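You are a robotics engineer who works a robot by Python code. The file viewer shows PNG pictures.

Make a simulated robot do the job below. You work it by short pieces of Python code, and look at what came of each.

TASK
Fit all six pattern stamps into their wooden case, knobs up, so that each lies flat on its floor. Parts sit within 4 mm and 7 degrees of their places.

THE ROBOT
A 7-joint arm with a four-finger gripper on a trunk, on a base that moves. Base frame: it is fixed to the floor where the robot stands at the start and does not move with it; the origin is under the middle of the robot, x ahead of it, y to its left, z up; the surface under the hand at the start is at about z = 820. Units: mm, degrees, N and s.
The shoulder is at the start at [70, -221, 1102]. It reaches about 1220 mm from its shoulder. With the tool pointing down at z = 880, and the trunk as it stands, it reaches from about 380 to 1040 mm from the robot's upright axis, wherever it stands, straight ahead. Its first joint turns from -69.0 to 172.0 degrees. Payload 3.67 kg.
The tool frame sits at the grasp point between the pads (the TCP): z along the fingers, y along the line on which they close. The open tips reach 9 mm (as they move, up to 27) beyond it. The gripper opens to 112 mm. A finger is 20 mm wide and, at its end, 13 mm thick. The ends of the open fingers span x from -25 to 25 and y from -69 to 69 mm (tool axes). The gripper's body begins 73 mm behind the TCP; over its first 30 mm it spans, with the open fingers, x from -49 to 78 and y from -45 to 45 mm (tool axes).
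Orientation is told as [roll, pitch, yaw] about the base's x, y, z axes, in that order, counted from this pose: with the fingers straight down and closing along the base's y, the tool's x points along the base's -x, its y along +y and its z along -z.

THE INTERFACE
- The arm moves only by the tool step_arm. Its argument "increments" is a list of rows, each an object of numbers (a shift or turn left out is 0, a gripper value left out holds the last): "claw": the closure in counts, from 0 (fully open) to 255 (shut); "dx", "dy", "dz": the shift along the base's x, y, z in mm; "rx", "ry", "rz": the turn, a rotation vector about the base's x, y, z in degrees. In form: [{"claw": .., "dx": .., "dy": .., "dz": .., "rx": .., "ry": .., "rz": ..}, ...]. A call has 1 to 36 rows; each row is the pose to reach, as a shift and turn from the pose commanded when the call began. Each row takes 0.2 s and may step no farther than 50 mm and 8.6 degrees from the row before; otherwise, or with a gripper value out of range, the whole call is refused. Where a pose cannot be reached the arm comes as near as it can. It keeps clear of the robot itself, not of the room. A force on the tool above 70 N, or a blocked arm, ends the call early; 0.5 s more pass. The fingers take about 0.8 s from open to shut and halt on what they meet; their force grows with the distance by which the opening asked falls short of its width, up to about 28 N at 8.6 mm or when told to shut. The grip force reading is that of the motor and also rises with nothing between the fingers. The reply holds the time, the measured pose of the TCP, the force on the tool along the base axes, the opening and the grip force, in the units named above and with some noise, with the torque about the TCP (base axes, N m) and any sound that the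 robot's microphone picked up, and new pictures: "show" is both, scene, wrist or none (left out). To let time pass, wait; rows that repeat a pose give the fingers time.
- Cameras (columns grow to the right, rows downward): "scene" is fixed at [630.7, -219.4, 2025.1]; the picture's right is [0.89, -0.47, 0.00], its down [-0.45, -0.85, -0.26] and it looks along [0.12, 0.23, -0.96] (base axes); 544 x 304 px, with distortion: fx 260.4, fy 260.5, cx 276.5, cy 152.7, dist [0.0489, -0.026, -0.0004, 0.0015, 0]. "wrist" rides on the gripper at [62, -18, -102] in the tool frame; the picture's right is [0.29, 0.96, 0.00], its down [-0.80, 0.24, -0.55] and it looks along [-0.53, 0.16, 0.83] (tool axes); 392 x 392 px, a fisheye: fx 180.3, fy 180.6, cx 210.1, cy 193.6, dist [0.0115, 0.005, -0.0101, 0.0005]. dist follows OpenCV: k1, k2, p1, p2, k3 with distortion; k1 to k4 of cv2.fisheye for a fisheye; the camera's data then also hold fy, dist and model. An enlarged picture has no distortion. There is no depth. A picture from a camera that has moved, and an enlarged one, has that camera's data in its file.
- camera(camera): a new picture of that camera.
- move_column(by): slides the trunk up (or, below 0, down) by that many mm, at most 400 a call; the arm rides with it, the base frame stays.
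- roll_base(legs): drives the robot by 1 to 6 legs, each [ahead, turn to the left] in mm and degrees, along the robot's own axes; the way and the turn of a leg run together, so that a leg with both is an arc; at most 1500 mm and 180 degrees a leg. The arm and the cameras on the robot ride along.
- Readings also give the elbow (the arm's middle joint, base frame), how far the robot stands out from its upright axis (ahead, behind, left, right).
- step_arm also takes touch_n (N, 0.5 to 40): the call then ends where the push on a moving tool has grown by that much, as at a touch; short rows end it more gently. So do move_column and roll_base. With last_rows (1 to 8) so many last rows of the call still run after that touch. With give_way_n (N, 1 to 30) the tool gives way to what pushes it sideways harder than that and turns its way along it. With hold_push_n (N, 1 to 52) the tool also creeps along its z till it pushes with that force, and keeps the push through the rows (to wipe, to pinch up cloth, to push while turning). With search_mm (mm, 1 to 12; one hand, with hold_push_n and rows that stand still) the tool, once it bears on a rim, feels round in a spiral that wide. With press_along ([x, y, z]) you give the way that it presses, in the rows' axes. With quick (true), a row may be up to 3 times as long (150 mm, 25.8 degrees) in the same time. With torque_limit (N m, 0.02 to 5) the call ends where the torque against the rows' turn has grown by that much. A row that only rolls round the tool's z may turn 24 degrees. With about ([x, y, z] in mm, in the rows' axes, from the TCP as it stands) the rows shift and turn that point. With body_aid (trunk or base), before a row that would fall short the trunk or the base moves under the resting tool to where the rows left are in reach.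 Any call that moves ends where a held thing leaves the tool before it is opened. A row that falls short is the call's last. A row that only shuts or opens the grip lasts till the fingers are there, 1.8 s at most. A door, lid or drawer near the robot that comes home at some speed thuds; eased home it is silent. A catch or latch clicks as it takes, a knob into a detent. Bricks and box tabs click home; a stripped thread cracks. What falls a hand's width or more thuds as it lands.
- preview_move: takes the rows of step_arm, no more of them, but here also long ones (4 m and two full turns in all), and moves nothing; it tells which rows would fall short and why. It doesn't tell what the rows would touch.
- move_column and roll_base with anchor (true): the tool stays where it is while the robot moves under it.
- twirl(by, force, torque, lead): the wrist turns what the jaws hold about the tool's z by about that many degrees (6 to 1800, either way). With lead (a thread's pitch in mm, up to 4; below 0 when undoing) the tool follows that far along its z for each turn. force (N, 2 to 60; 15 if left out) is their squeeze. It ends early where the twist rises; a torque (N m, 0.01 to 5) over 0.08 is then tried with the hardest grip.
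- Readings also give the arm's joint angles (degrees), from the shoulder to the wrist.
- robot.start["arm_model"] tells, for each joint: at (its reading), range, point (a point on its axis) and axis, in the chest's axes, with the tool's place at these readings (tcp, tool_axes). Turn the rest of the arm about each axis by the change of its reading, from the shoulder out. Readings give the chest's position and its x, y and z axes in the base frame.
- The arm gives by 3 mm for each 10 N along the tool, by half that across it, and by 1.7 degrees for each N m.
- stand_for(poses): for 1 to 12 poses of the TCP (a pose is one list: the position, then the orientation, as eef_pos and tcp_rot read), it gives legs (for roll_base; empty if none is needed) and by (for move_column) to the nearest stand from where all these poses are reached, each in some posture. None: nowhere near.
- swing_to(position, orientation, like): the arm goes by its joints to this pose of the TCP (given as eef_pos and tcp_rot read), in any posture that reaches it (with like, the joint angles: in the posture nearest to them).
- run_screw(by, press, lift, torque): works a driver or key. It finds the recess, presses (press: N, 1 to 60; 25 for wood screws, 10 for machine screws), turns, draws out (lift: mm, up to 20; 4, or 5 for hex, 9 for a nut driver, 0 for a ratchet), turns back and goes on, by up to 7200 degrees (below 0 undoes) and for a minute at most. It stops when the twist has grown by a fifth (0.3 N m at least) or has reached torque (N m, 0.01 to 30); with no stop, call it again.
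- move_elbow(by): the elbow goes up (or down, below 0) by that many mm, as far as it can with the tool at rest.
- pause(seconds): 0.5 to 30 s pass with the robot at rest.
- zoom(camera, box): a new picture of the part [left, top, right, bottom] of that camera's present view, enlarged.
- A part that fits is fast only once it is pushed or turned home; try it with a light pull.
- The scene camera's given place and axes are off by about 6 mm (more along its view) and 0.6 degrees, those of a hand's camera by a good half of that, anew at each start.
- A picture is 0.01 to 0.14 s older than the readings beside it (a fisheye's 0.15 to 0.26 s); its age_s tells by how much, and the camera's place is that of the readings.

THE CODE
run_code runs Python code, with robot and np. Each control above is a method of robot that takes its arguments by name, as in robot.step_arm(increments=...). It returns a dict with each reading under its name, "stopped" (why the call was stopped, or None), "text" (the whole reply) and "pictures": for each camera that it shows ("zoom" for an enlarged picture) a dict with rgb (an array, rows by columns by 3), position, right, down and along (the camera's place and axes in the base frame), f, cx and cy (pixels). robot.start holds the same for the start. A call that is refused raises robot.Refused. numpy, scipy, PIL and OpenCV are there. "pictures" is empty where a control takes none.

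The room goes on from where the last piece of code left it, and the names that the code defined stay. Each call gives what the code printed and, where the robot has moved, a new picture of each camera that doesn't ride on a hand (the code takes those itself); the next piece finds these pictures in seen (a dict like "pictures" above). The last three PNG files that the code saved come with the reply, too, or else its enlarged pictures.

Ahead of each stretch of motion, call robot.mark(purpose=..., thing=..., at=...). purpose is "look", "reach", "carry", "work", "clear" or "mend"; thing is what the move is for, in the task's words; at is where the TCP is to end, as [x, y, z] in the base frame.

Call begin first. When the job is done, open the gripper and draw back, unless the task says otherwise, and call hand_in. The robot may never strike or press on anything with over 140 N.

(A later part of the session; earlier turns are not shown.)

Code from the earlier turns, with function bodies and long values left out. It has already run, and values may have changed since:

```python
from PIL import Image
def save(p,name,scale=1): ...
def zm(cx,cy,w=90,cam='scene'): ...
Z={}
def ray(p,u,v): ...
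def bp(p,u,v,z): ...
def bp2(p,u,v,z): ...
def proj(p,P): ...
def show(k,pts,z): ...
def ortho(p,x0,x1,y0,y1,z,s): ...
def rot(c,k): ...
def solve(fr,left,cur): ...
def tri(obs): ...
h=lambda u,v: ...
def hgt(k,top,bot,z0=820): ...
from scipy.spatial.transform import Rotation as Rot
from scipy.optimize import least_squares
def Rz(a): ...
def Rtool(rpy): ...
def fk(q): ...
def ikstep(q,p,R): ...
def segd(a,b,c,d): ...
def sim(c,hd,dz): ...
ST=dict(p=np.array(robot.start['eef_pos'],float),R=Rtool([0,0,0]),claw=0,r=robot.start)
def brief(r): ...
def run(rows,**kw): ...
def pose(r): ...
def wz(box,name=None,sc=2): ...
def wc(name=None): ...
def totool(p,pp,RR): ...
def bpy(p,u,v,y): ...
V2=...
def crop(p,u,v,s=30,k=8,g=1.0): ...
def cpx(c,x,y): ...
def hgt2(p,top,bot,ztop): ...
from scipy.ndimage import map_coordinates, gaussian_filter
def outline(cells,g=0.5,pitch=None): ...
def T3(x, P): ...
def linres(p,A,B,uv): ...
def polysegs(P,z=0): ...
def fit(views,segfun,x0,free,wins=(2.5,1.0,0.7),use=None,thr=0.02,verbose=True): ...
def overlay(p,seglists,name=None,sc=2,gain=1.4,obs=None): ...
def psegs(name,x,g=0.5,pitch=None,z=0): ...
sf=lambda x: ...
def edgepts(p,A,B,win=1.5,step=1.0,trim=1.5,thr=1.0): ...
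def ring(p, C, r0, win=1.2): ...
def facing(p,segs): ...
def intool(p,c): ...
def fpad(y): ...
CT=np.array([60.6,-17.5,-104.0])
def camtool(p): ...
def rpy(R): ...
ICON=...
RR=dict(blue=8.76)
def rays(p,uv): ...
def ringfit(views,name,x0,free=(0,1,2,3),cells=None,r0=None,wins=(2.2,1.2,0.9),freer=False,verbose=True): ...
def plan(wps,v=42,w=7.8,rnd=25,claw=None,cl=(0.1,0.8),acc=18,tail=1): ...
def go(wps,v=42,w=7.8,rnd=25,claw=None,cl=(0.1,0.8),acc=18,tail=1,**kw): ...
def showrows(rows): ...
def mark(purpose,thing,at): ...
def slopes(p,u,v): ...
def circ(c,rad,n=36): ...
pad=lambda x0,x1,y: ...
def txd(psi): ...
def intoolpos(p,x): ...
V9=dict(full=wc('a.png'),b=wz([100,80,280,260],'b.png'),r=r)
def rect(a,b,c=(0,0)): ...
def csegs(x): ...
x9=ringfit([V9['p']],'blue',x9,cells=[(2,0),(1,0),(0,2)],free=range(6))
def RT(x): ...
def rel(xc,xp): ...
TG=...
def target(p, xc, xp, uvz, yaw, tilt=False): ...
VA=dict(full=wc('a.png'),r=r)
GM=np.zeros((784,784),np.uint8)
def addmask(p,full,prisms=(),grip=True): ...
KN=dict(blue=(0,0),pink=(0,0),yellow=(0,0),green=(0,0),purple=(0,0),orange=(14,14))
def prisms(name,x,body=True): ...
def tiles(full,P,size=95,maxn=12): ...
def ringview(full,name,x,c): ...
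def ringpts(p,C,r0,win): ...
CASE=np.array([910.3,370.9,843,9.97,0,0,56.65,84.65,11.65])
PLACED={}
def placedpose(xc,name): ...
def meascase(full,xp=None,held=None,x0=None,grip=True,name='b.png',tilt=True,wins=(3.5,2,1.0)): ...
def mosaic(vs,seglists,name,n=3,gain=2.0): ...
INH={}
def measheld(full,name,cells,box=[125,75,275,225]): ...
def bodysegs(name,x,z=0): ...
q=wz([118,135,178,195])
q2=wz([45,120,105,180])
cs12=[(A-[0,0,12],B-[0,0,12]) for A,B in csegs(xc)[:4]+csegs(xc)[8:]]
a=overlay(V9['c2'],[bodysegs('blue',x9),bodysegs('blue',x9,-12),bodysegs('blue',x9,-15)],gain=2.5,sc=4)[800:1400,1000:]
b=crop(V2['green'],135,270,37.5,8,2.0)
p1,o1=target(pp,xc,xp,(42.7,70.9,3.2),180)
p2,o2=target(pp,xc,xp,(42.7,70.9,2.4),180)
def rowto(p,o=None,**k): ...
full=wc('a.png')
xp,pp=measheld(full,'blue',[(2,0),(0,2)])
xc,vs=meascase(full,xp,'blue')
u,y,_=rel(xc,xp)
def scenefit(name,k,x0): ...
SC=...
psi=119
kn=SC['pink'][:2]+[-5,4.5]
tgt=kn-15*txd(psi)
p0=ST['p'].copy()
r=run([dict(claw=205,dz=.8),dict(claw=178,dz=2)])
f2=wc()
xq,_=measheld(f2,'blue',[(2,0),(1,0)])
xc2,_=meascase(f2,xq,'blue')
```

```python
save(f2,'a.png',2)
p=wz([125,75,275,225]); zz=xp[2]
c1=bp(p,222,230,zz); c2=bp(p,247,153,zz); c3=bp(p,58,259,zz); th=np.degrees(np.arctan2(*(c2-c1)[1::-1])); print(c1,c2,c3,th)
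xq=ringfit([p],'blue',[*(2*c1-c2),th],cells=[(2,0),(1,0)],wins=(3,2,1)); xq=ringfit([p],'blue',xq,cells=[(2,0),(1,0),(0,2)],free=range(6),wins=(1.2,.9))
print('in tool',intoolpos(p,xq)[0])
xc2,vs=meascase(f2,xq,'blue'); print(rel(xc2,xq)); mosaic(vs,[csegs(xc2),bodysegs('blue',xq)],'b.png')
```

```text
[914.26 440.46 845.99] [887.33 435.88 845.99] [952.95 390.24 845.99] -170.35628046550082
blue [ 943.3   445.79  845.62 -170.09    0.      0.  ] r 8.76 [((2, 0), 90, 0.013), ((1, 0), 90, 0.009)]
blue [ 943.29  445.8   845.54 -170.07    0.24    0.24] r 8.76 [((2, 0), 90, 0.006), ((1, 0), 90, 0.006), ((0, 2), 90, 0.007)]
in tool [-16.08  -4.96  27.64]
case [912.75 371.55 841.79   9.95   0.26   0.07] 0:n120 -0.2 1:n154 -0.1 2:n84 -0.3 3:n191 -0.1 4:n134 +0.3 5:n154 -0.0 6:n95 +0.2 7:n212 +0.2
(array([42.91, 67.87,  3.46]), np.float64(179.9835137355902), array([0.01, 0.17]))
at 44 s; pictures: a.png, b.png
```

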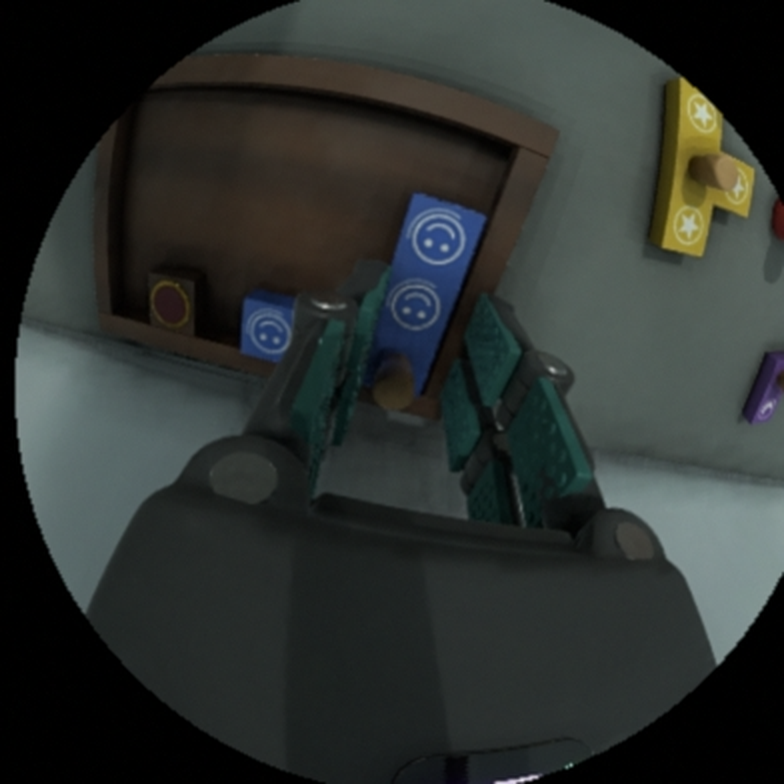

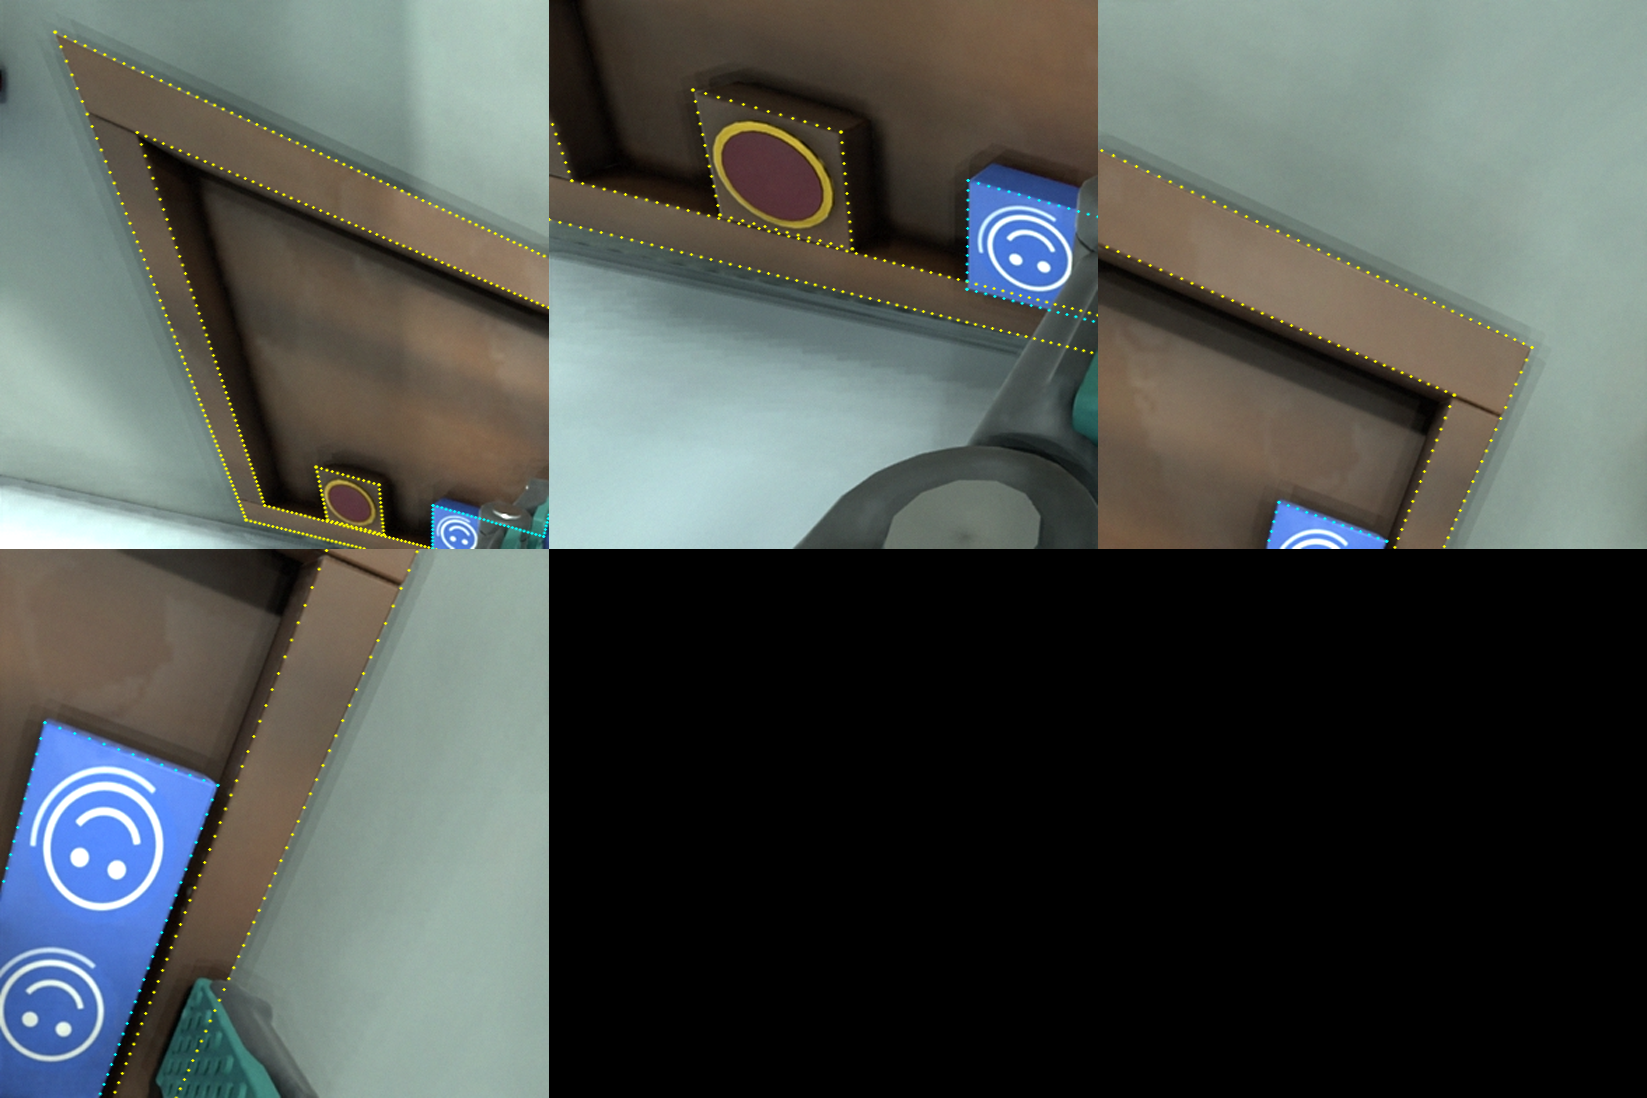

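```python
u,y,_=rel(xc2,xq); PLACED['blue']=(u[0],u[1],y)
for n in ('pink','yellow','purple','green'): RR[n]=8.76
p0=ST['p'].copy(); o0=rpy(ST['R'])
mark('clear','blue pattern stamp',p0+[-1,-1,32])
r=go([(p0+[-.5,-1,32],o0)],v=24,acc=14,tail=0) if False else None
mark('reach','pink pattern stamp',[*tgt,864])
rows=plan([(p0+[0,-1,34],o0),((905,395,950),(0,0,22)),((925,230,955),(0,0,80)),((tgt[0]-5,tgt[1]+8,935),(0,0,116)),((tgt[0]+1,tgt[1]-3,897),(0,0,psi))],rnd=10,acc=14,tail=2); showrows(rows)
```

```text
[927. 446. 882.] d 1000 s 242 yaw 10 
[926. 444. 901.] d 999 s 240 yaw 11 
[918. 426. 925.] d 987 s 224 yaw 15 
[907. 397. 947.] d 970 s 198 yaw 22 
[907. 375. 951.] d 966 s 176 yaw 29 
[910. 354. 951.] d 964 s 155 yaw 37 
[913. 333. 952.] d 962 s 134 yaw 44 
[915. 311. 953.] d 960 s 113 yaw 51 
[918. 290. 953.] d 958 s 91 yaw 59 
[920. 269. 954.] d 956 s 70 yaw 66 
[923. 248. 954.] d 954 s 49 yaw 74 
[926. 227. 954.] d 953 s 27 yaw 81 
[934. 205. 950.] d 956 s 5 yaw 89 
[941. 184. 946.] d 959 s -17 yaw 96 
[949. 163. 942.] d 962 s -40 yaw 104 
[957. 142. 938.] d 965 s -62 yaw 111 
[962. 126. 928.] d 967 s -78 yaw 116 
[965. 121. 911.] d 969 s -85 yaw 118 
[967. 118. 901.] d 970 s -88 yaw 119 
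[967. 117. 897.] d 970 s -89 yaw 119 
[968. 117. 897.] d 971 s -89 yaw 119
at 44 s; pictures: none, as the robot has not moved
```

```python
r=run(rows)
def findpiece(name,x0,cells=None,box=[135,80,265,210],rng=9,out='b.png'):
    full=wc('a.png'); p=wz(box); cells=cells or ICON[name]; a=gaussian_filter(p['rgb'].astype(float).min(2),1.2); r0=RR.get(name,8.76)
    t=np.radians(np.arange(0,360,10)); E=np.c_[np.cos(t),np.sin(t),0*t]; best=[]
    def sam(P):
        uv=proj(p,P); return map_coordinates(a,[uv[:,1],uv[:,0]],order=1,mode='nearest')
    Cc=np.array([T3(x0,[c[0]*28,c[1]*28,0]) for c in cells]); ringP=lambda rr:(Cc[:,None]+rr*E).reshape(-1,3)
    A,B,C_=ringP(r0),ringP(r0+1.6),ringP(r0-1.4)
    for dx in np.arange(-rng,rng+.1,.6):
        for dy in np.arange(-rng,rng+.1,.6):
            o=[dx,dy,0]; best.append((np.clip(sam(A+o)-np.maximum(sam(B+o),sam(C_+o)),-10,25).mean(),dx,dy))
    sc,dx,dy=max(best); x=np.array(x0,float); x[:2]+=[dx,dy]
    x=ringfit([p],name,x,cells=cells,wins=(2,1.2,.9))
    k,Rt=intoolpos(p,np.r_[T3(x,[*KN[name],0])]); print('score %.1f'%sc,'knob in tool',k,'tool yaw %.2f'%rpy(Rt)[2])
    overlay(p,[bodysegs(name,x)],out); return x,k,Rt,p
xP,k,Rt,p=findpiece('pink',[*kn,834.5,-31.2],box=[135,70,275,210])
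```

```text
t 49.4 pos [966.4, 118.1, 895.4] rot [0.1, 0.1, 119.0] F [0.3, -0.3, 0.6] T [0.02, -0.02, -0.01] w 33.9 g 0.0 | stop None
   q [121.2, 26.9, -5.8, 100.9, -27.4, -18.9, -86.0] elb [801.2, 31.4, 1560.6] cmd [967.56 116.56 897.  ]
pink [974.01 108.17 834.63 -31.21   0.     0.  ] r 8.76 [((-1, 0), 90, 0.015), ((1, 0), 90, 0.012), ((1, -1), 90, 0.013)]
score 24.4 knob in tool [11.62 -0.01 60.66] tool yaw 119.12
at 49 s; pictures: scene, a.png, b.png
```

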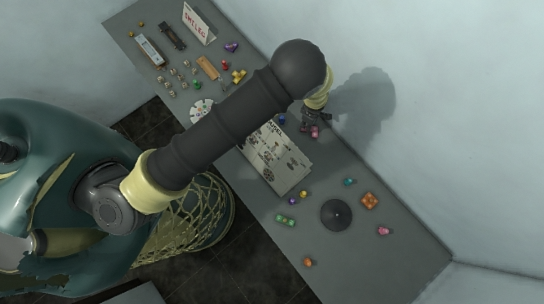

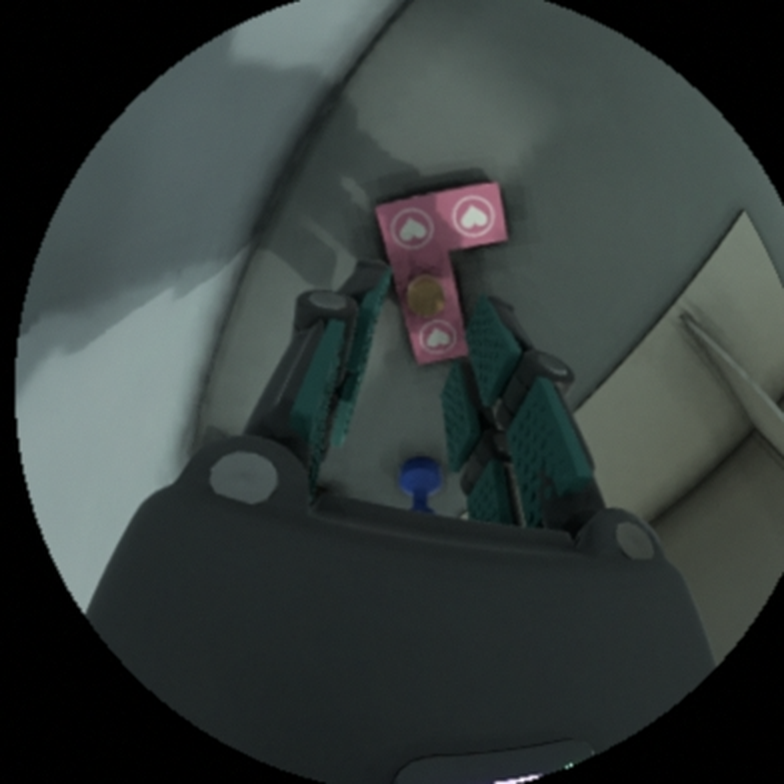

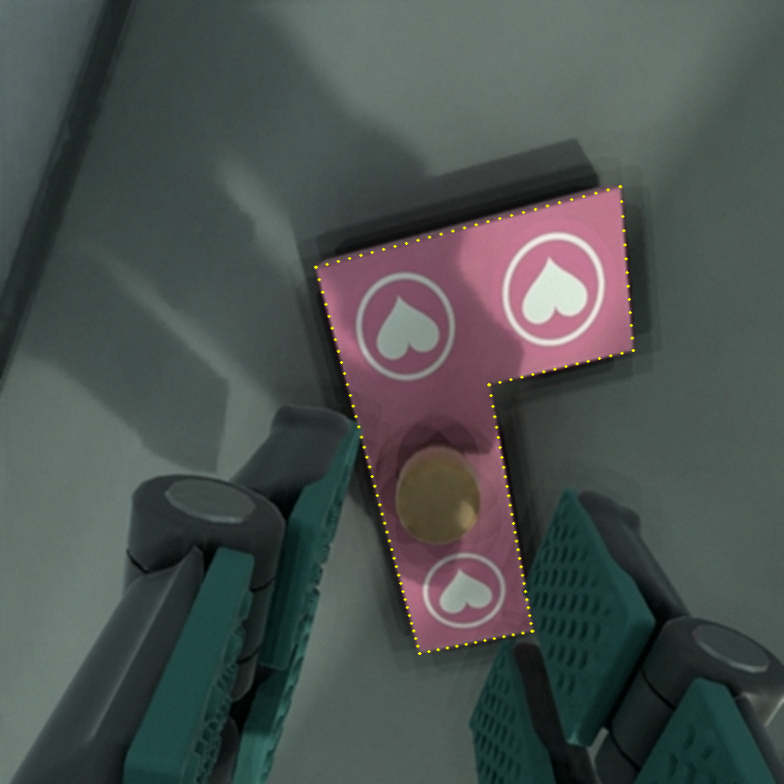

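```python
def grasp(name,x,k,Rt,kt,label):
    d=Rt@(k-np.array(kt)); o=rpy(ST['R']); mark('reach',label,ST['p']+d)
    rows=plan([(ST['p']+d*[1,1,.55],o),(ST['p']+d,o)],v=18,rnd=5,acc=9,tail=1)
    l=rows[-1]; rows[-1]=dict(l,claw=ST['claw']+8); rows+=[dict(l,claw=212),dict(l,claw=255)]
    r=run(rows); INH[name]=(np.array(kt)-Rt.T@(T3(x,[*KN[name],0])-x[:3]),x[3]-rpy(Rt)[2]); return r
r=grasp('pink',xP,k,Rt,(14.5,-.3,29.5),'pink pattern stamp')
full=wc('a.png'); xp,pp=measheld(full,'pink',[(1,0),(1,-1)],box=[160,65,280,185]); overlay(pp,[bodysegs('pink',xp)],'b.png');
```

```text
t 51.6 pos [967.0, 121.1, 865.6] rot [0.2, 0.0, 119.0] F [0.2, 0.1, 1.2] T [-0.01, 0.0, -0.01] w 15.6 g 27.5 | stop None
   q [117.7, 26.8, -4.7, 99.3, -27.5, -17.3, -85.6] elb [812.2, 41.8, 1536.1] cmd [965.93 118.96 865.84]
pink [974.49 106.23 833.13 -31.04   0.1    0.24] r 8.76 [((1, 0), 90, 0.007), ((1, -1), 90, 0.01)]
   in tool (array([14.71, -0.2 , 29.36]), np.float64(-150.0404907389244))
at 52 s; pictures: scene, a.png, b.png
```

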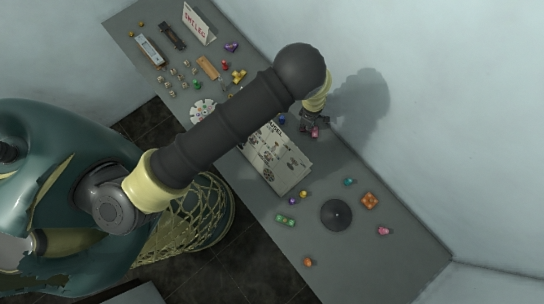

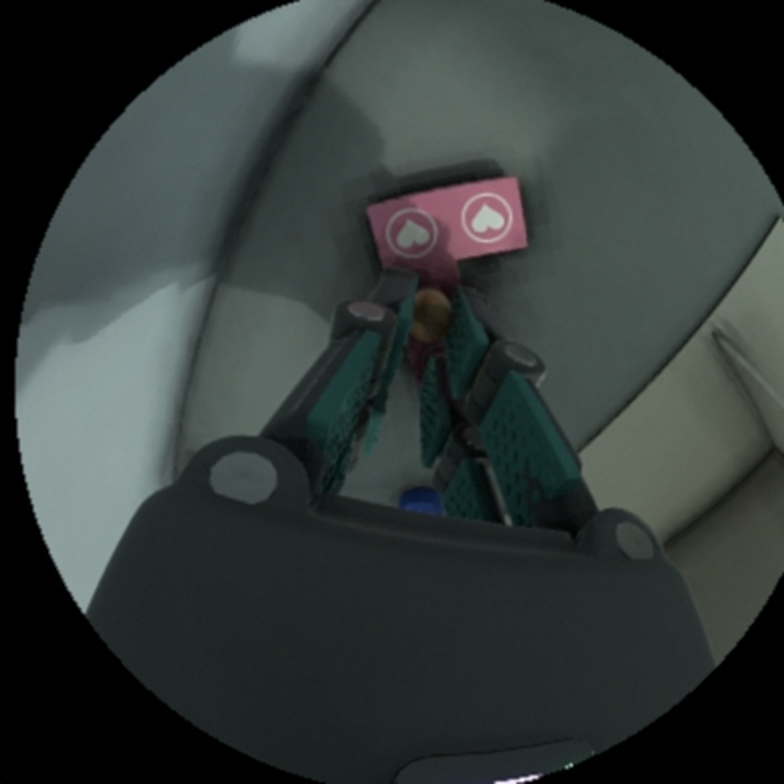

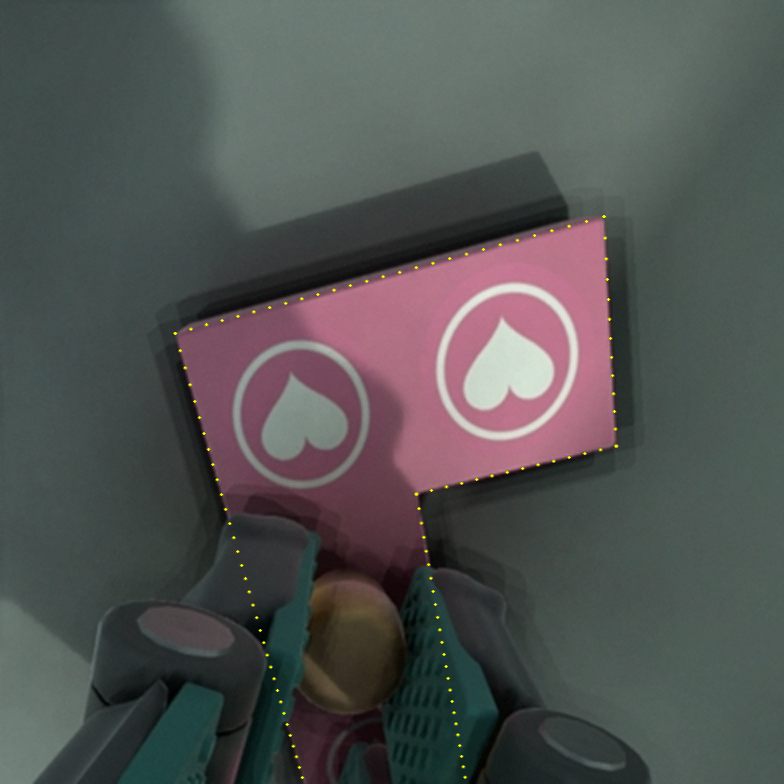

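```python
def toolfor(name,uvz,yaw):
    k,dy=INH[name]; psi=(CASE[3]+yaw-dy+180)%360-180; return T3(CASE[:4],uvz)-Rtool([0,0,psi])@k,psi
ph,psi=toolfor('pink',(-13.6,37.5,26),180); print(ph,psi)
mark('carry','pink pattern stamp',toolfor('pink',(-14,42,3.3),180)[0])
p0=ST['p'].copy()
rows=plan([(p0+[-1,2,45],(0,0,117)),((950,170,955),(0,0,90)),((925,300,955),(0,0,20)),(ph+[0,-8,28],(0.2,0,psi+3)),(ph,(0.3,0,psi))],v=36,w=7.4,rnd=12,acc=10,tail=2); print(len(rows))
r=run(rows)
full=wc('a.png'); xp,pp=measheld(full,'pink',[(1,0),(1,-1)],box=[160,65,280,185]); xc,vs=meascase(full,xp,'pink',wins=(5,3,1.5,1)); print(rel(xc,xp))
mosaic(vs,[csegs(xc),bodysegs('pink',xp),bodysegs('blue',placedpose(xc,'blue'),3.3)],'b.png')
```

```text
[905.47 400.35 897.63] -19.752179503311027
26
t 57.0 pos [904.6, 401.2, 896.9] rot [0.1, 0.5, -19.3] F [0.3, -0.5, -0.8] T [0.0, 0.01, 0.0] w 15.6 g 27.8 | stop None
   q [114.4, -14.1, -13.4, 93.1, 41.8, -28.3, 21.5] elb [655.8, 362.8, 1533.3] cmd [905.47 400.35 897.63]
pink [ 889.57  406.2   865.65 -169.29    0.46    0.29] r 8.76 [((1, 0), 90, 0.008), ((1, -1), 90, 0.008)]
   in tool (array([14.68, -0.17, 29.54]), np.float64(-149.9904104780843))
case [911.79 371.69 842.9    9.99   0.94   0.18] 0:n165 -0.1 2:n70 -0.9 3:n137 +0.5 4:n176 +0.1 6:n157 +0.1 7:n255 -0.9
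(array([-15.9 ,  38.22,  22.11]), np.float64(-179.28859637102474), array([-0.46,  0.19]))
at 57 s; pictures: scene, a.png, b.png
```

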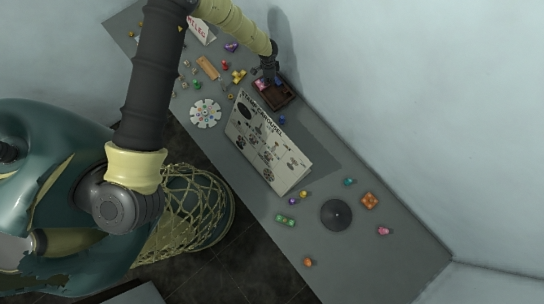

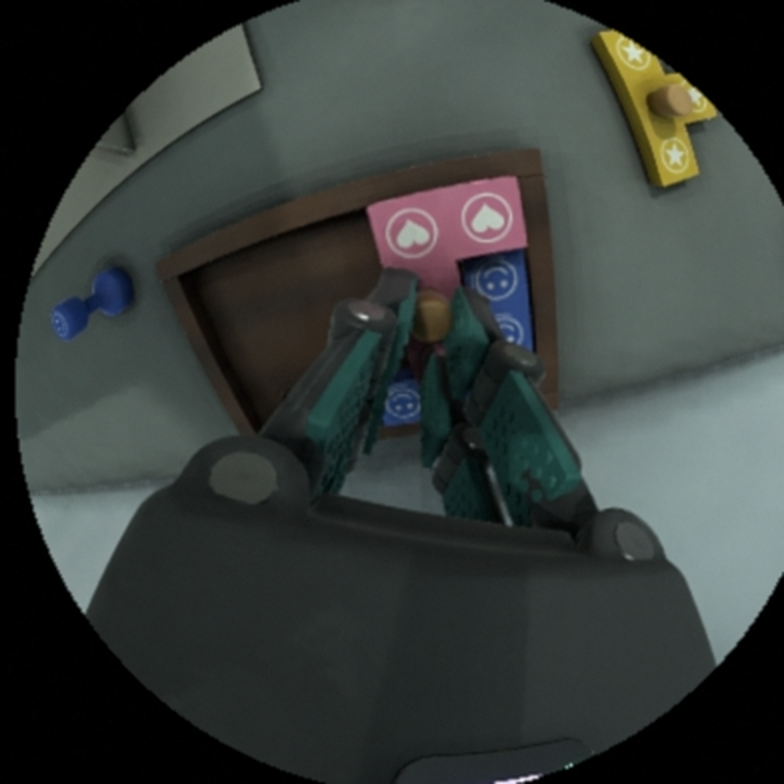

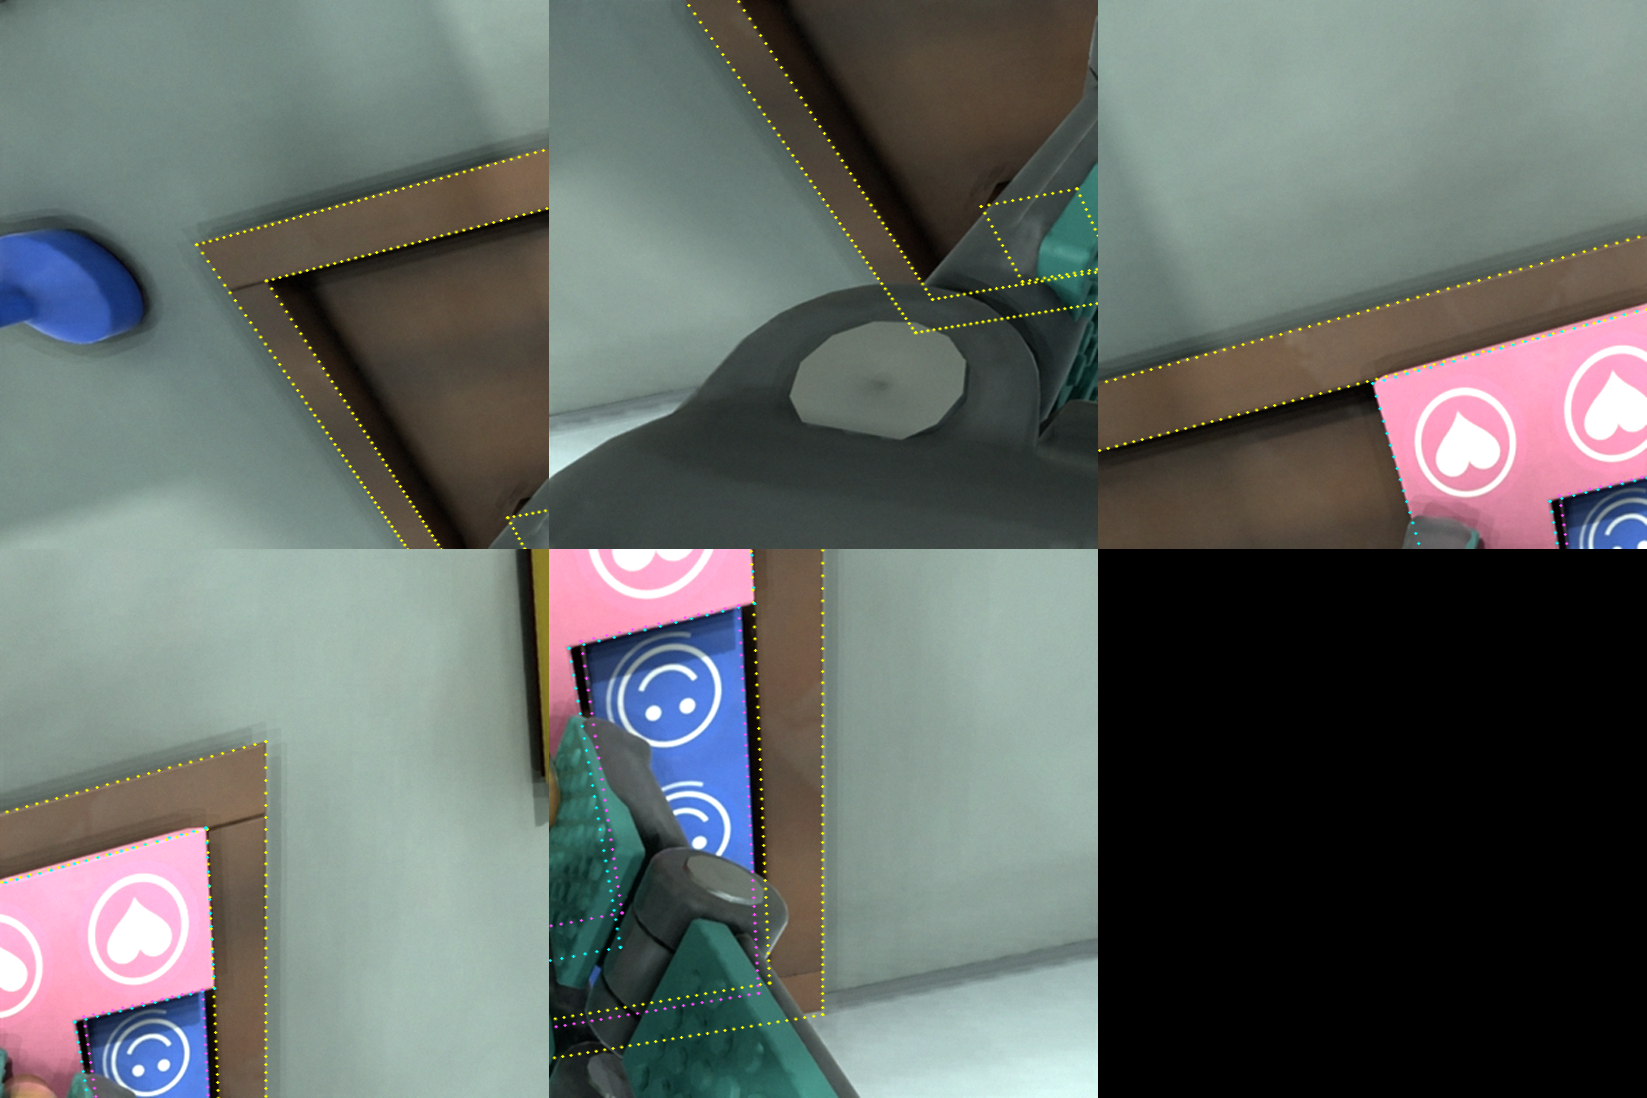

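```python
def placedviews(full,xc,xp=None,held=None,grip=True):
    pr=(prisms(held,xp) if held else [])
    for n in PLACED: pr+=prisms(n,placedpose(xc,n),False)
    out=[]
    for n in PLACED:
        x=placedpose(xc,n); x[2]+=3.35
        for c in ICON[n]:
            C=T3(x,[c[0]*28,c[1]*28,0]); t=np.radians(np.arange(0,360,15)); uv=proj(full,C+8*np.c_[np.cos(t),np.sin(t),0*t]); q=np.clip((uv*2).astype(int),0,783)
            if (GM[q[:,1],q[:,0]]==0).mean()<.4 and grip: continue
            p=ringview(full,n,x,c)
            if p is None: continue
            addmask(p,full,pr,grip); out.append((n,c,p))
    return out
def casebyrings(pv,xc,free=(0,1,2,3)):
    x=np.array(xc,float); free=list(free)
    def cen(xx,n,c): u,v,yw=PLACED[n]; return T3(xx[:6],np.array([u,v,3.35])+Rz(yw)@[c[0]*28,c[1]*28,0])
    for win in (1.6,.9):
        obs=[(n,c,p,ringpts(p,cen(x,n,c),RR[n],win)) for n,c,p in pv]; obs=[o for o in obs if len(o[3])>=25]
        def f(y,split=False):
            xx=x.copy(); xx[free]=y; nn=RT(xx)[:,2]; out=[]
            for n,c,p,uv in obs:
                C=cen(xx,n,c); d=rays(p,uv); P=p['position']+d*(((C-p['position'])@nn)/(d@nn))[:,None]; out.append(np.linalg.norm(P-C,axis=1)-RR[n])
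            return out if split else np.concatenate(out)
        s=least_squares(f,x[free],loss='cauchy',f_scale=.1); x[free]=s.x
    print('by rings',x[:6],[(n,c,len(uv),round(float(np.median(abs(e))),2)) for (n,c,p,uv),e in zip(obs,f(s.x,True))]); return x
pv=placedviews(full,xc,xp,'pink')
x0=xc.copy(); x0[4:6]=xp[4:6]; xr=casebyrings(pv,x0); print(rel(xr,xp))
xe,_=fit(vs,csegs,x0,[0,1,2,3],wins=(1.2,.8),use=[[0,2,3,4,6,7]]*len(vs),thr=.6); print(rel(xe,xp))
xe2,_=fit(vs,csegs,xe,[0,1,2,3,8],wins=(.8,),use=[[0,2,3,4,6,7]]*len(vs),thr=.6); print(rel(xe2,xp))
```

```text
by rings [912.65 372.7  842.43  11.08   0.46   0.29] [('blue', (2, 0), 68, 0.01)]
(array([-16.3 ,  37.51,  22.83]), np.float64(179.63059614943475), array([ 0., -0.]))
fit [911.7  372.03 842.57  10.     0.46   0.29  56.65  84.65  11.65] | px res: 0.0:n90 -0.1 0.3:n77 +0.5 0.4:n99 +0.3 0.7:n93 -1.3 1.0:n76 -0.3 1.4:n77 +0.2 2.3:n60 +0.7 2.7:n111 -0.6 3.2:n24 -0.1 3.6:n70 +0.1 3.7:n50 -0.0 4.2:n45 -0.6 4.6:n87 +0.0
(array([-15.94,  37.69,  22.69]), np.float64(-179.29481727053383), array([-0., -0.]))
fit [911.72 372.03 842.55  10.     0.46   0.29  56.65  84.65  11.67] | px res: 0.0:n90 -0.2 0.3:n77 +0.3 0.4:n99 +0.3 0.7:n93 -1.4 1.0:n76 -0.3 1.4:n77 +0.2 2.3:n60 +0.5 2.7:n111 -0.7 3.2:n24 -0.2 3.6:n70 +0.1 3.7:n50 -0.0 4.2:n45 -0.7 4.6:n87 +0.0
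(array([-15.96,  37.7 ,  22.71]), np.float64(-179.29599018722126), array([ 0., -0.]))
at 57 s; pictures: 146_zoom.png
```

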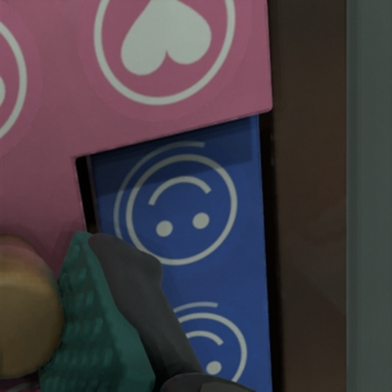

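```python
xc=xe
def path(pp,xc,xp,pts,yaw,**kw): return plan([target(pp,xc,xp,q,yaw) for q in pts],**kw)
rows=path(pp,xc,xp,[(-13.5,38,21),(-13.5,38,12),(-13.6,38.2,6),(-13.8,42.8,4.2)],180,v=4.5,w=1,rnd=.7,acc=3); print(len(rows))
r=run(rows,touch_n=6)
full=wc('a.png'); xp,pp=measheld(full,'pink',[(1,0),(1,-1)],box=[160,65,280,185]); CASE[:6]=xc[:6]; CASE[4:6]=xp[4:6]
xc,vs=meascase(full,xp,'pink',tilt=False); print(rel(xc,xp))
def measplaced(full,xc,n,cells,xp=None,held=None,free=(0,1,3),grip=True,wins=(3,2,1.2,.9)):
    pv=[p for m,c,p in placedviews(full,xc,xp,held,grip) if m==n and c in cells]; x=placedpose(xc,n); x[2]+=3.35
    x=ringfit(pv,n,x,cells=cells,free=free,wins=wins); print('   ',n,rel(xc,x)); return x
xb=measplaced(full,xc,'blue',[(2,0),(1,0)],xp,'pink')
mosaic(vs,[csegs(xc),bodysegs('pink',xp),bodysegs('blue',xb)],'b.png')
```

```text
8
t 58.8 pos [903.9, 405.9, 878.6] rot [0.1, 0.4, -20.3] F [-0.5, -0.1, -0.2] T [-0.02, -0.01, 0.01] w 15.6 g 27.6 | stop None
   q [112.5, -14.3, -13.5, 91.6, 42.2, -27.9, 22.8] elb [663.6, 368.4, 1513.0] cmd [906.54 405.73 879.18]
pink [ 890.28  411.73  848.63 -170.23    0.54    0.13] r 8.76 [((1, 0), 90, 0.009), ((1, -1), 90, 0.007)]
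   in tool (array([14.66, -0.15, 29.62]), np.float64(-149.96773126077034))
case [911.47 372.48 843.15   9.87   0.54   0.13] 0:n82 -0.1 2:n69 +2.6 3:n160 +1.5 4:n92 +0.2 6:n147 -0.0 7:n253 -0.2
(array([-14.16,  42.36,   5.05]), np.float64(179.90373413547448), array([ 0., -0.]))
blue [941.26 449.94 847.14 191.47   0.54   0.13] r 8.76 [((2, 0), 59, 0.007)]
    blue (array([42.62, 71.25,  3.32]), np.float64(-178.39861632837892), array([-0., -0.]))
at 59 s; pictures: scene, a.png, b.png
```

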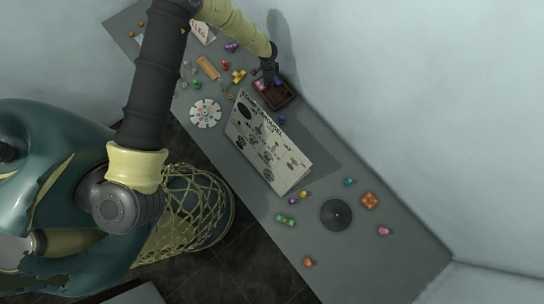

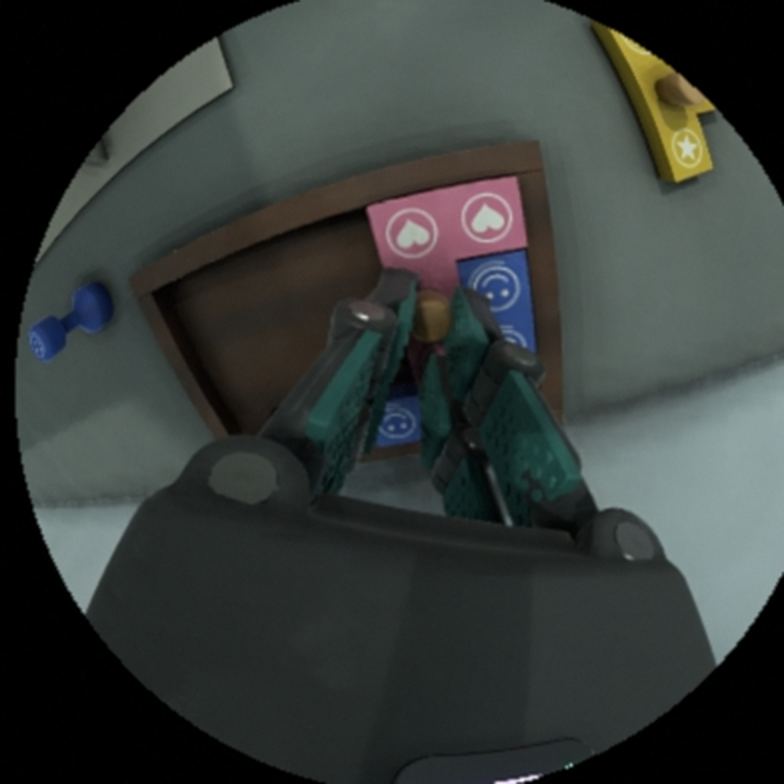

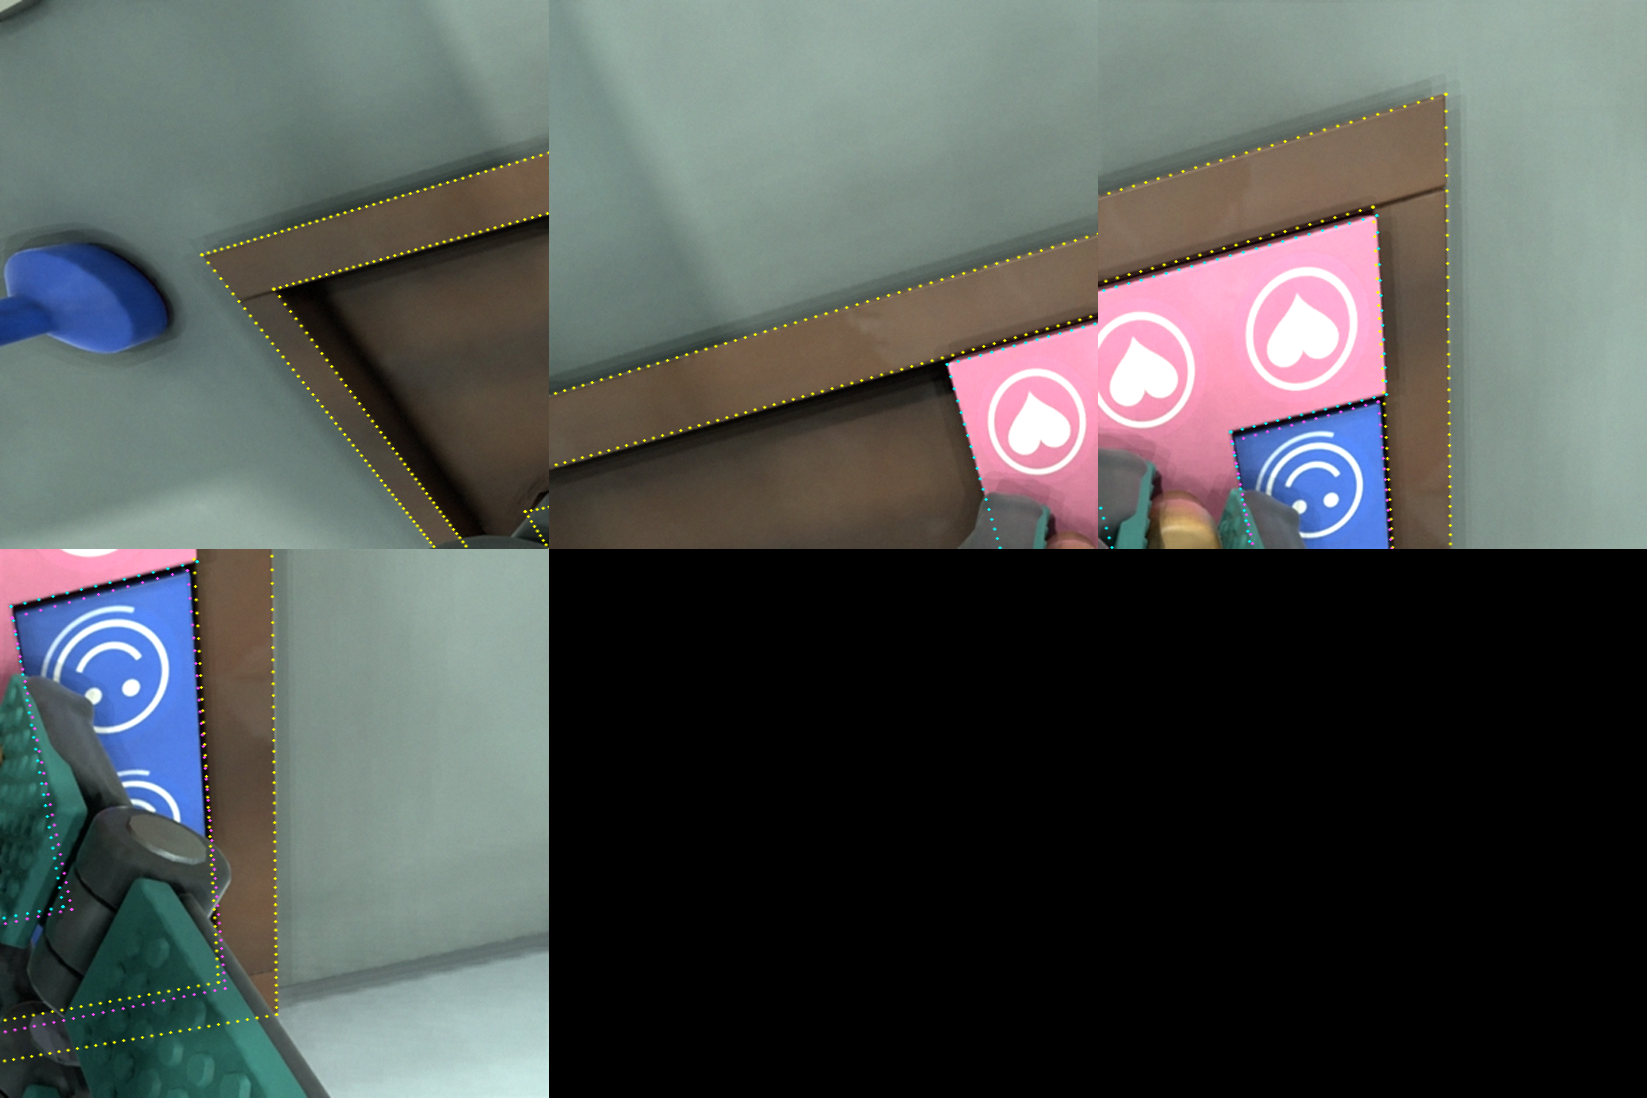

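```python
p1,_=target(pp,xc,xp,(-14.2,43.1,4.0),180); p2,_=target(pp,xc,xp,(-14.2,43.1,3.0),180)
r=run([rowto(p1),rowto(p2)])
full=wc(); xp,pp=measheld(full,'pink',[(1,0),(1,-1)],box=[160,65,280,185]); xc,vs=meascase(full,xp,'pink',tilt=False); print(rel(xc,xp))
mark('clear','pink pattern stamp',ST['p']+[0,0,34])
r=run([dict(claw=205,dz=.3),dict(claw=178,dz=1.5)])
full=wc('a.png'); xp,pp=measheld(full,'pink',[(1,0),(1,-1)],box=[160,65,280,185]); xc,vs=meascase(full,xp,'pink',tilt=False); print(rel(xc,xp))
u,y,_=rel(xc,xp); PLACED['pink']=(u[0],u[1],y); PLACED['blue']=(42.7,70.2,180); CASE[:6]=xc[:6]
```

```text
t 59.3 pos [904.4, 406.6, 876.2] rot [0.0, 0.4, -20.1] F [0.0, -1.7, 0.3] T [-0.08, 0.04, 0.09] w 15.6 g 27.8 | stop None
   q [112.4, -14.4, -13.6, 91.4, 42.0, -28.1, 22.9] elb [660.4, 371.5, 1511.5] cmd [906.38 406.5  877.13]
pink [ 889.96  411.49  846.86 -170.14    0.35    0.2 ] r 8.76 [((1, 0), 90, 0.005), ((1, -1), 90, 0.006)]
   in tool (array([14.66, -0.15, 29.57]), np.float64(-149.97733696705504))
case [911.32 371.61 841.48   9.96   0.54   0.13] 0:n82 -0.1 2:n69 +1.1 3:n160 +1.5 4:n92 +0.2 6:n145 -0.0 7:n252 -0.2
(array([-14.14,  43.03,   4.96]), np.float64(179.90185070391962), array([-0.17,  0.11]))
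t 60.6 pos [904.0, 407.1, 876.7] rot [0.0, 0.4, -20.1] F [-0.7, -0.1, -0.6] T [-0.01, -0.03, 0.01] w 33.2 g 0.1 | stop None
   q [112.4, -14.4, -13.6, 91.4, 42.0, -28.1, 22.9] elb [660.4, 371.5, 1511.5] cmd [906.38 406.5  878.63]
pink [ 890.44  411.36  846.   -170.12    0.33   -0.09] r 8.76 [((1, 0), 90, 0.006), ((1, -1), 90, 0.01)]
   in tool (array([13.65, -0.49, 30.91]), np.float64(-149.97181250723446))
case [911.14 371.39 842.36   9.73   0.54   0.13] 0:n82 -0.1 2:n67 +0.0 3:n161 +1.5 4:n92 +0.2 6:n140 +0.0 7:n252 -0.2
(array([-13.65,  42.93,   3.21]), np.float64(-179.8497862409339), array([-0.24, -0.18]))
at 61 s; pictures: scene, a.png
```

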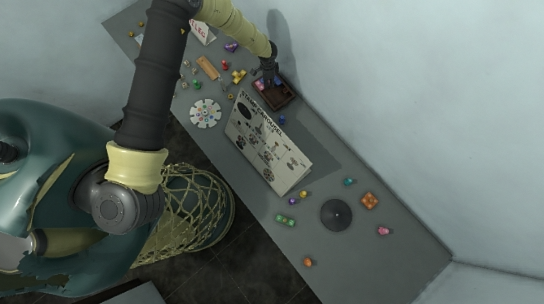

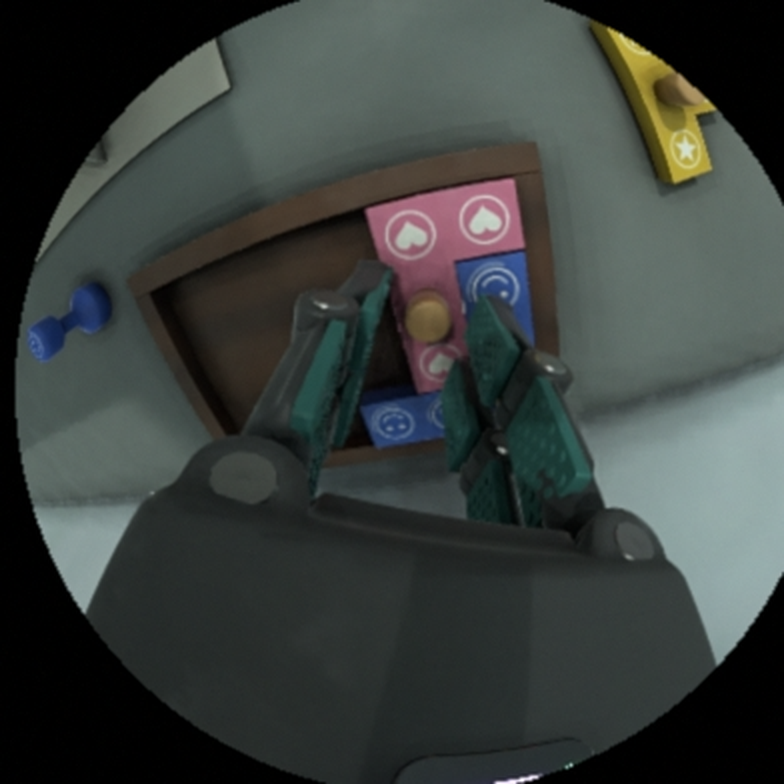

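```python
RR['orange']=6.4
ft=intool(full,CT)
def vis(name,kx,psi):
    (u,v),yw=TG[name]; Rt=Rtool([0,0,psi]); x=np.r_[T3(CASE[:4],[u,v,3.3]),CASE[3]+yw]; kb=T3(x,[*KN[name],0]); pt=kb-Rt@[kx,0,29.5]; t=np.radians(np.arange(0,360,10)); out=[]
    for c in ICON[name]:
        P=T3(x,[c[0]*28,c[1]*28,0])+8.7*np.c_[np.cos(t),np.sin(t),0*t]; q=np.clip((proj(ft,(P-pt)@Rt)*2).astype(int),0,783); out.append(round(float((GM[q[:,1],q[:,0]]==0).mean()),2))
    cor=np.array([pt+Rt@[a,b,-80] for a in(-49,78) for b in(-45,45)]); uu=((cor-CASE[:3])@Rz(CASE[3]))[:,0].max()
    return out,'back u %.0f'%uu
for n,ps in [('yellow',(-25,-10,0,10,20,30)),('green',(-20,0,10,25,40)),('purple',(-80,-50,-30,10,40,70,100)),('orange',(-35,-8,10,40))]:
    for psi in ps: print(n,psi,'near',vis(n,14.7,psi),'mid',vis(n,0,psi))
```

```text
yellow -25 near ([0.72, 0.0, 0.0], 'back u 92') mid ([0.14, 0.0, 0.0], 'back u 80')
yellow -10 near ([0.58, 0.17, 0.0], 'back u 89') mid ([0.06, 0.0, 0.0], 'back u 75')
yellow 0 near ([0.44, 0.31, 0.0], 'back u 84') mid ([0.0, 0.0, 0.0], 'back u 70')
yellow 10 near ([0.31, 0.42, 0.0], 'back u 78') mid ([0.0, 0.0, 0.0], 'back u 63')
yellow 20 near ([0.11, 0.61, 0.0], 'back u 85') mid ([0.0, 0.19, 0.0], 'back u 70')
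yellow 30 near ([0.0, 0.72, 0.0], 'back u 89') mid ([0.0, 0.28, 0.0], 'back u 76')
green -20 near ([1.0, 0.0], 'back u 92') mid ([0.42, 0.0], 'back u 79')
green 0 near ([1.0, 0.0], 'back u 84') mid ([0.53, 0.0], 'back u 70')
green 10 near ([1.0, 0.0], 'back u 78') mid ([0.53, 0.0], 'back u 63')
green 25 near ([1.0, 0.0], 'back u 87') mid ([0.5, 0.0], 'back u 73')
green 40 near ([1.0, 0.0], 'back u 92') mid ([0.39, 0.0], 'back u 79')
purple -80 near ([0.0, 0.31], 'back u 3') mid ([0.0, 0.0], 'back u 3')
purple -50 near ([0.0, 0.0], 'back u 29') mid ([0.0, 0.0], 'back u 22')
purple -30 near ([0.0, 0.0], 'back u 36') mid ([0.0, 0.0], 'back u 24')
purple 10 near ([0.42, 0.0], 'back u 22') mid ([0.0, 0.0], 'back u 7')
purple 40 near ([0.78, 0.0], 'back u 36') mid ([0.33, 0.0], 'back u 23')
purple 70 near ([1.0, 0.0], 'back u 29') mid ([0.42, 0.0], 'back u 21')
purple 100 near ([1.0, 0.42], 'back u 3') mid ([0.53, 0.0], 'back u 3')
orange -35 near ([0.22, 0.0, 0.83, 0.0], 'back u 49') mid ([0.0, 0.0, 0.17, 0.0], 'back u 38')
orange -8 near ([0.53, 0.0, 0.72, 0.0], 'back u 46') mid ([0.0, 0.0, 0.0, 0.0], 'back u 32')
orange 10 near ([0.58, 0.0, 0.56, 0.0], 'back u 36') mid ([0.0, 0.0, 0.0, 0.0], 'back u 21')
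orange 40 near ([0.78, 0.06, 0.19, 0.0], 'back u 50') mid ([0.0, 0.0, 0.0, 0.0], 'back u 37')
at 61 s; pictures: none, as the robot has not moved
```

```python
print(bp2(VA['full'],687,118,834),bp2(VA['full'],674,222,834))
psi=106; kn=(bp2(VA['full'],687,118,834)+bp2(VA['full'],674,222,834))[:2]/2; print(kn,SC['yellow'][:2]+[-9,2.5])
tgt=kn-14.5*txd(psi); p0=ST['p'].copy(); o0=rpy(ST['R'])
mark('reach','yellow pattern stamp',[*tgt,864])
rows=plan([(p0+[0,0,36],o0),((870,445,940),(0,0,15)),((tgt[0]+10,tgt[1]-10,925),(0,0,psi-8)),((tgt[0]+1,tgt[1],897),(0,0,psi))],rnd=10,acc=14,tail=2,w=8.2); print(len(rows))
r=run(rows)
xY,k,Rt,p=findpiece('yellow',[*kn,834,26],box=[135,70,285,220])
```

```text
[769.28 505.6  834.  ] [819.11 528.87 834.  ]
[794.2  517.23] [792.44 517.47]
22
t 65.2 pos [789.2, 532.4, 897.1] rot [-0.2, 0.5, 106.1] F [1.1, 0.6, 0.7] T [0.0, -0.01, -0.01] w 33.2 g 0.1 | stop None
   q [116.3, -11.3, 9.5, 93.0, -10.3, -23.2, -49.1] elb [660.9, 352.8, 1544.6] cmd [791.2  531.17 897.  ]
yellow [795.43 519.22 832.71  26.03   0.     0.  ] r 8.76 [((-1, 0), 69, 0.012), ((1, 0), 32, 0.041), ((0, 1), 90, 0.018)]
score 14.8 knob in tool [13.04 -0.43 61.99] tool yaw 106.13
at 65 s; pictures: scene, a.png, b.png
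```

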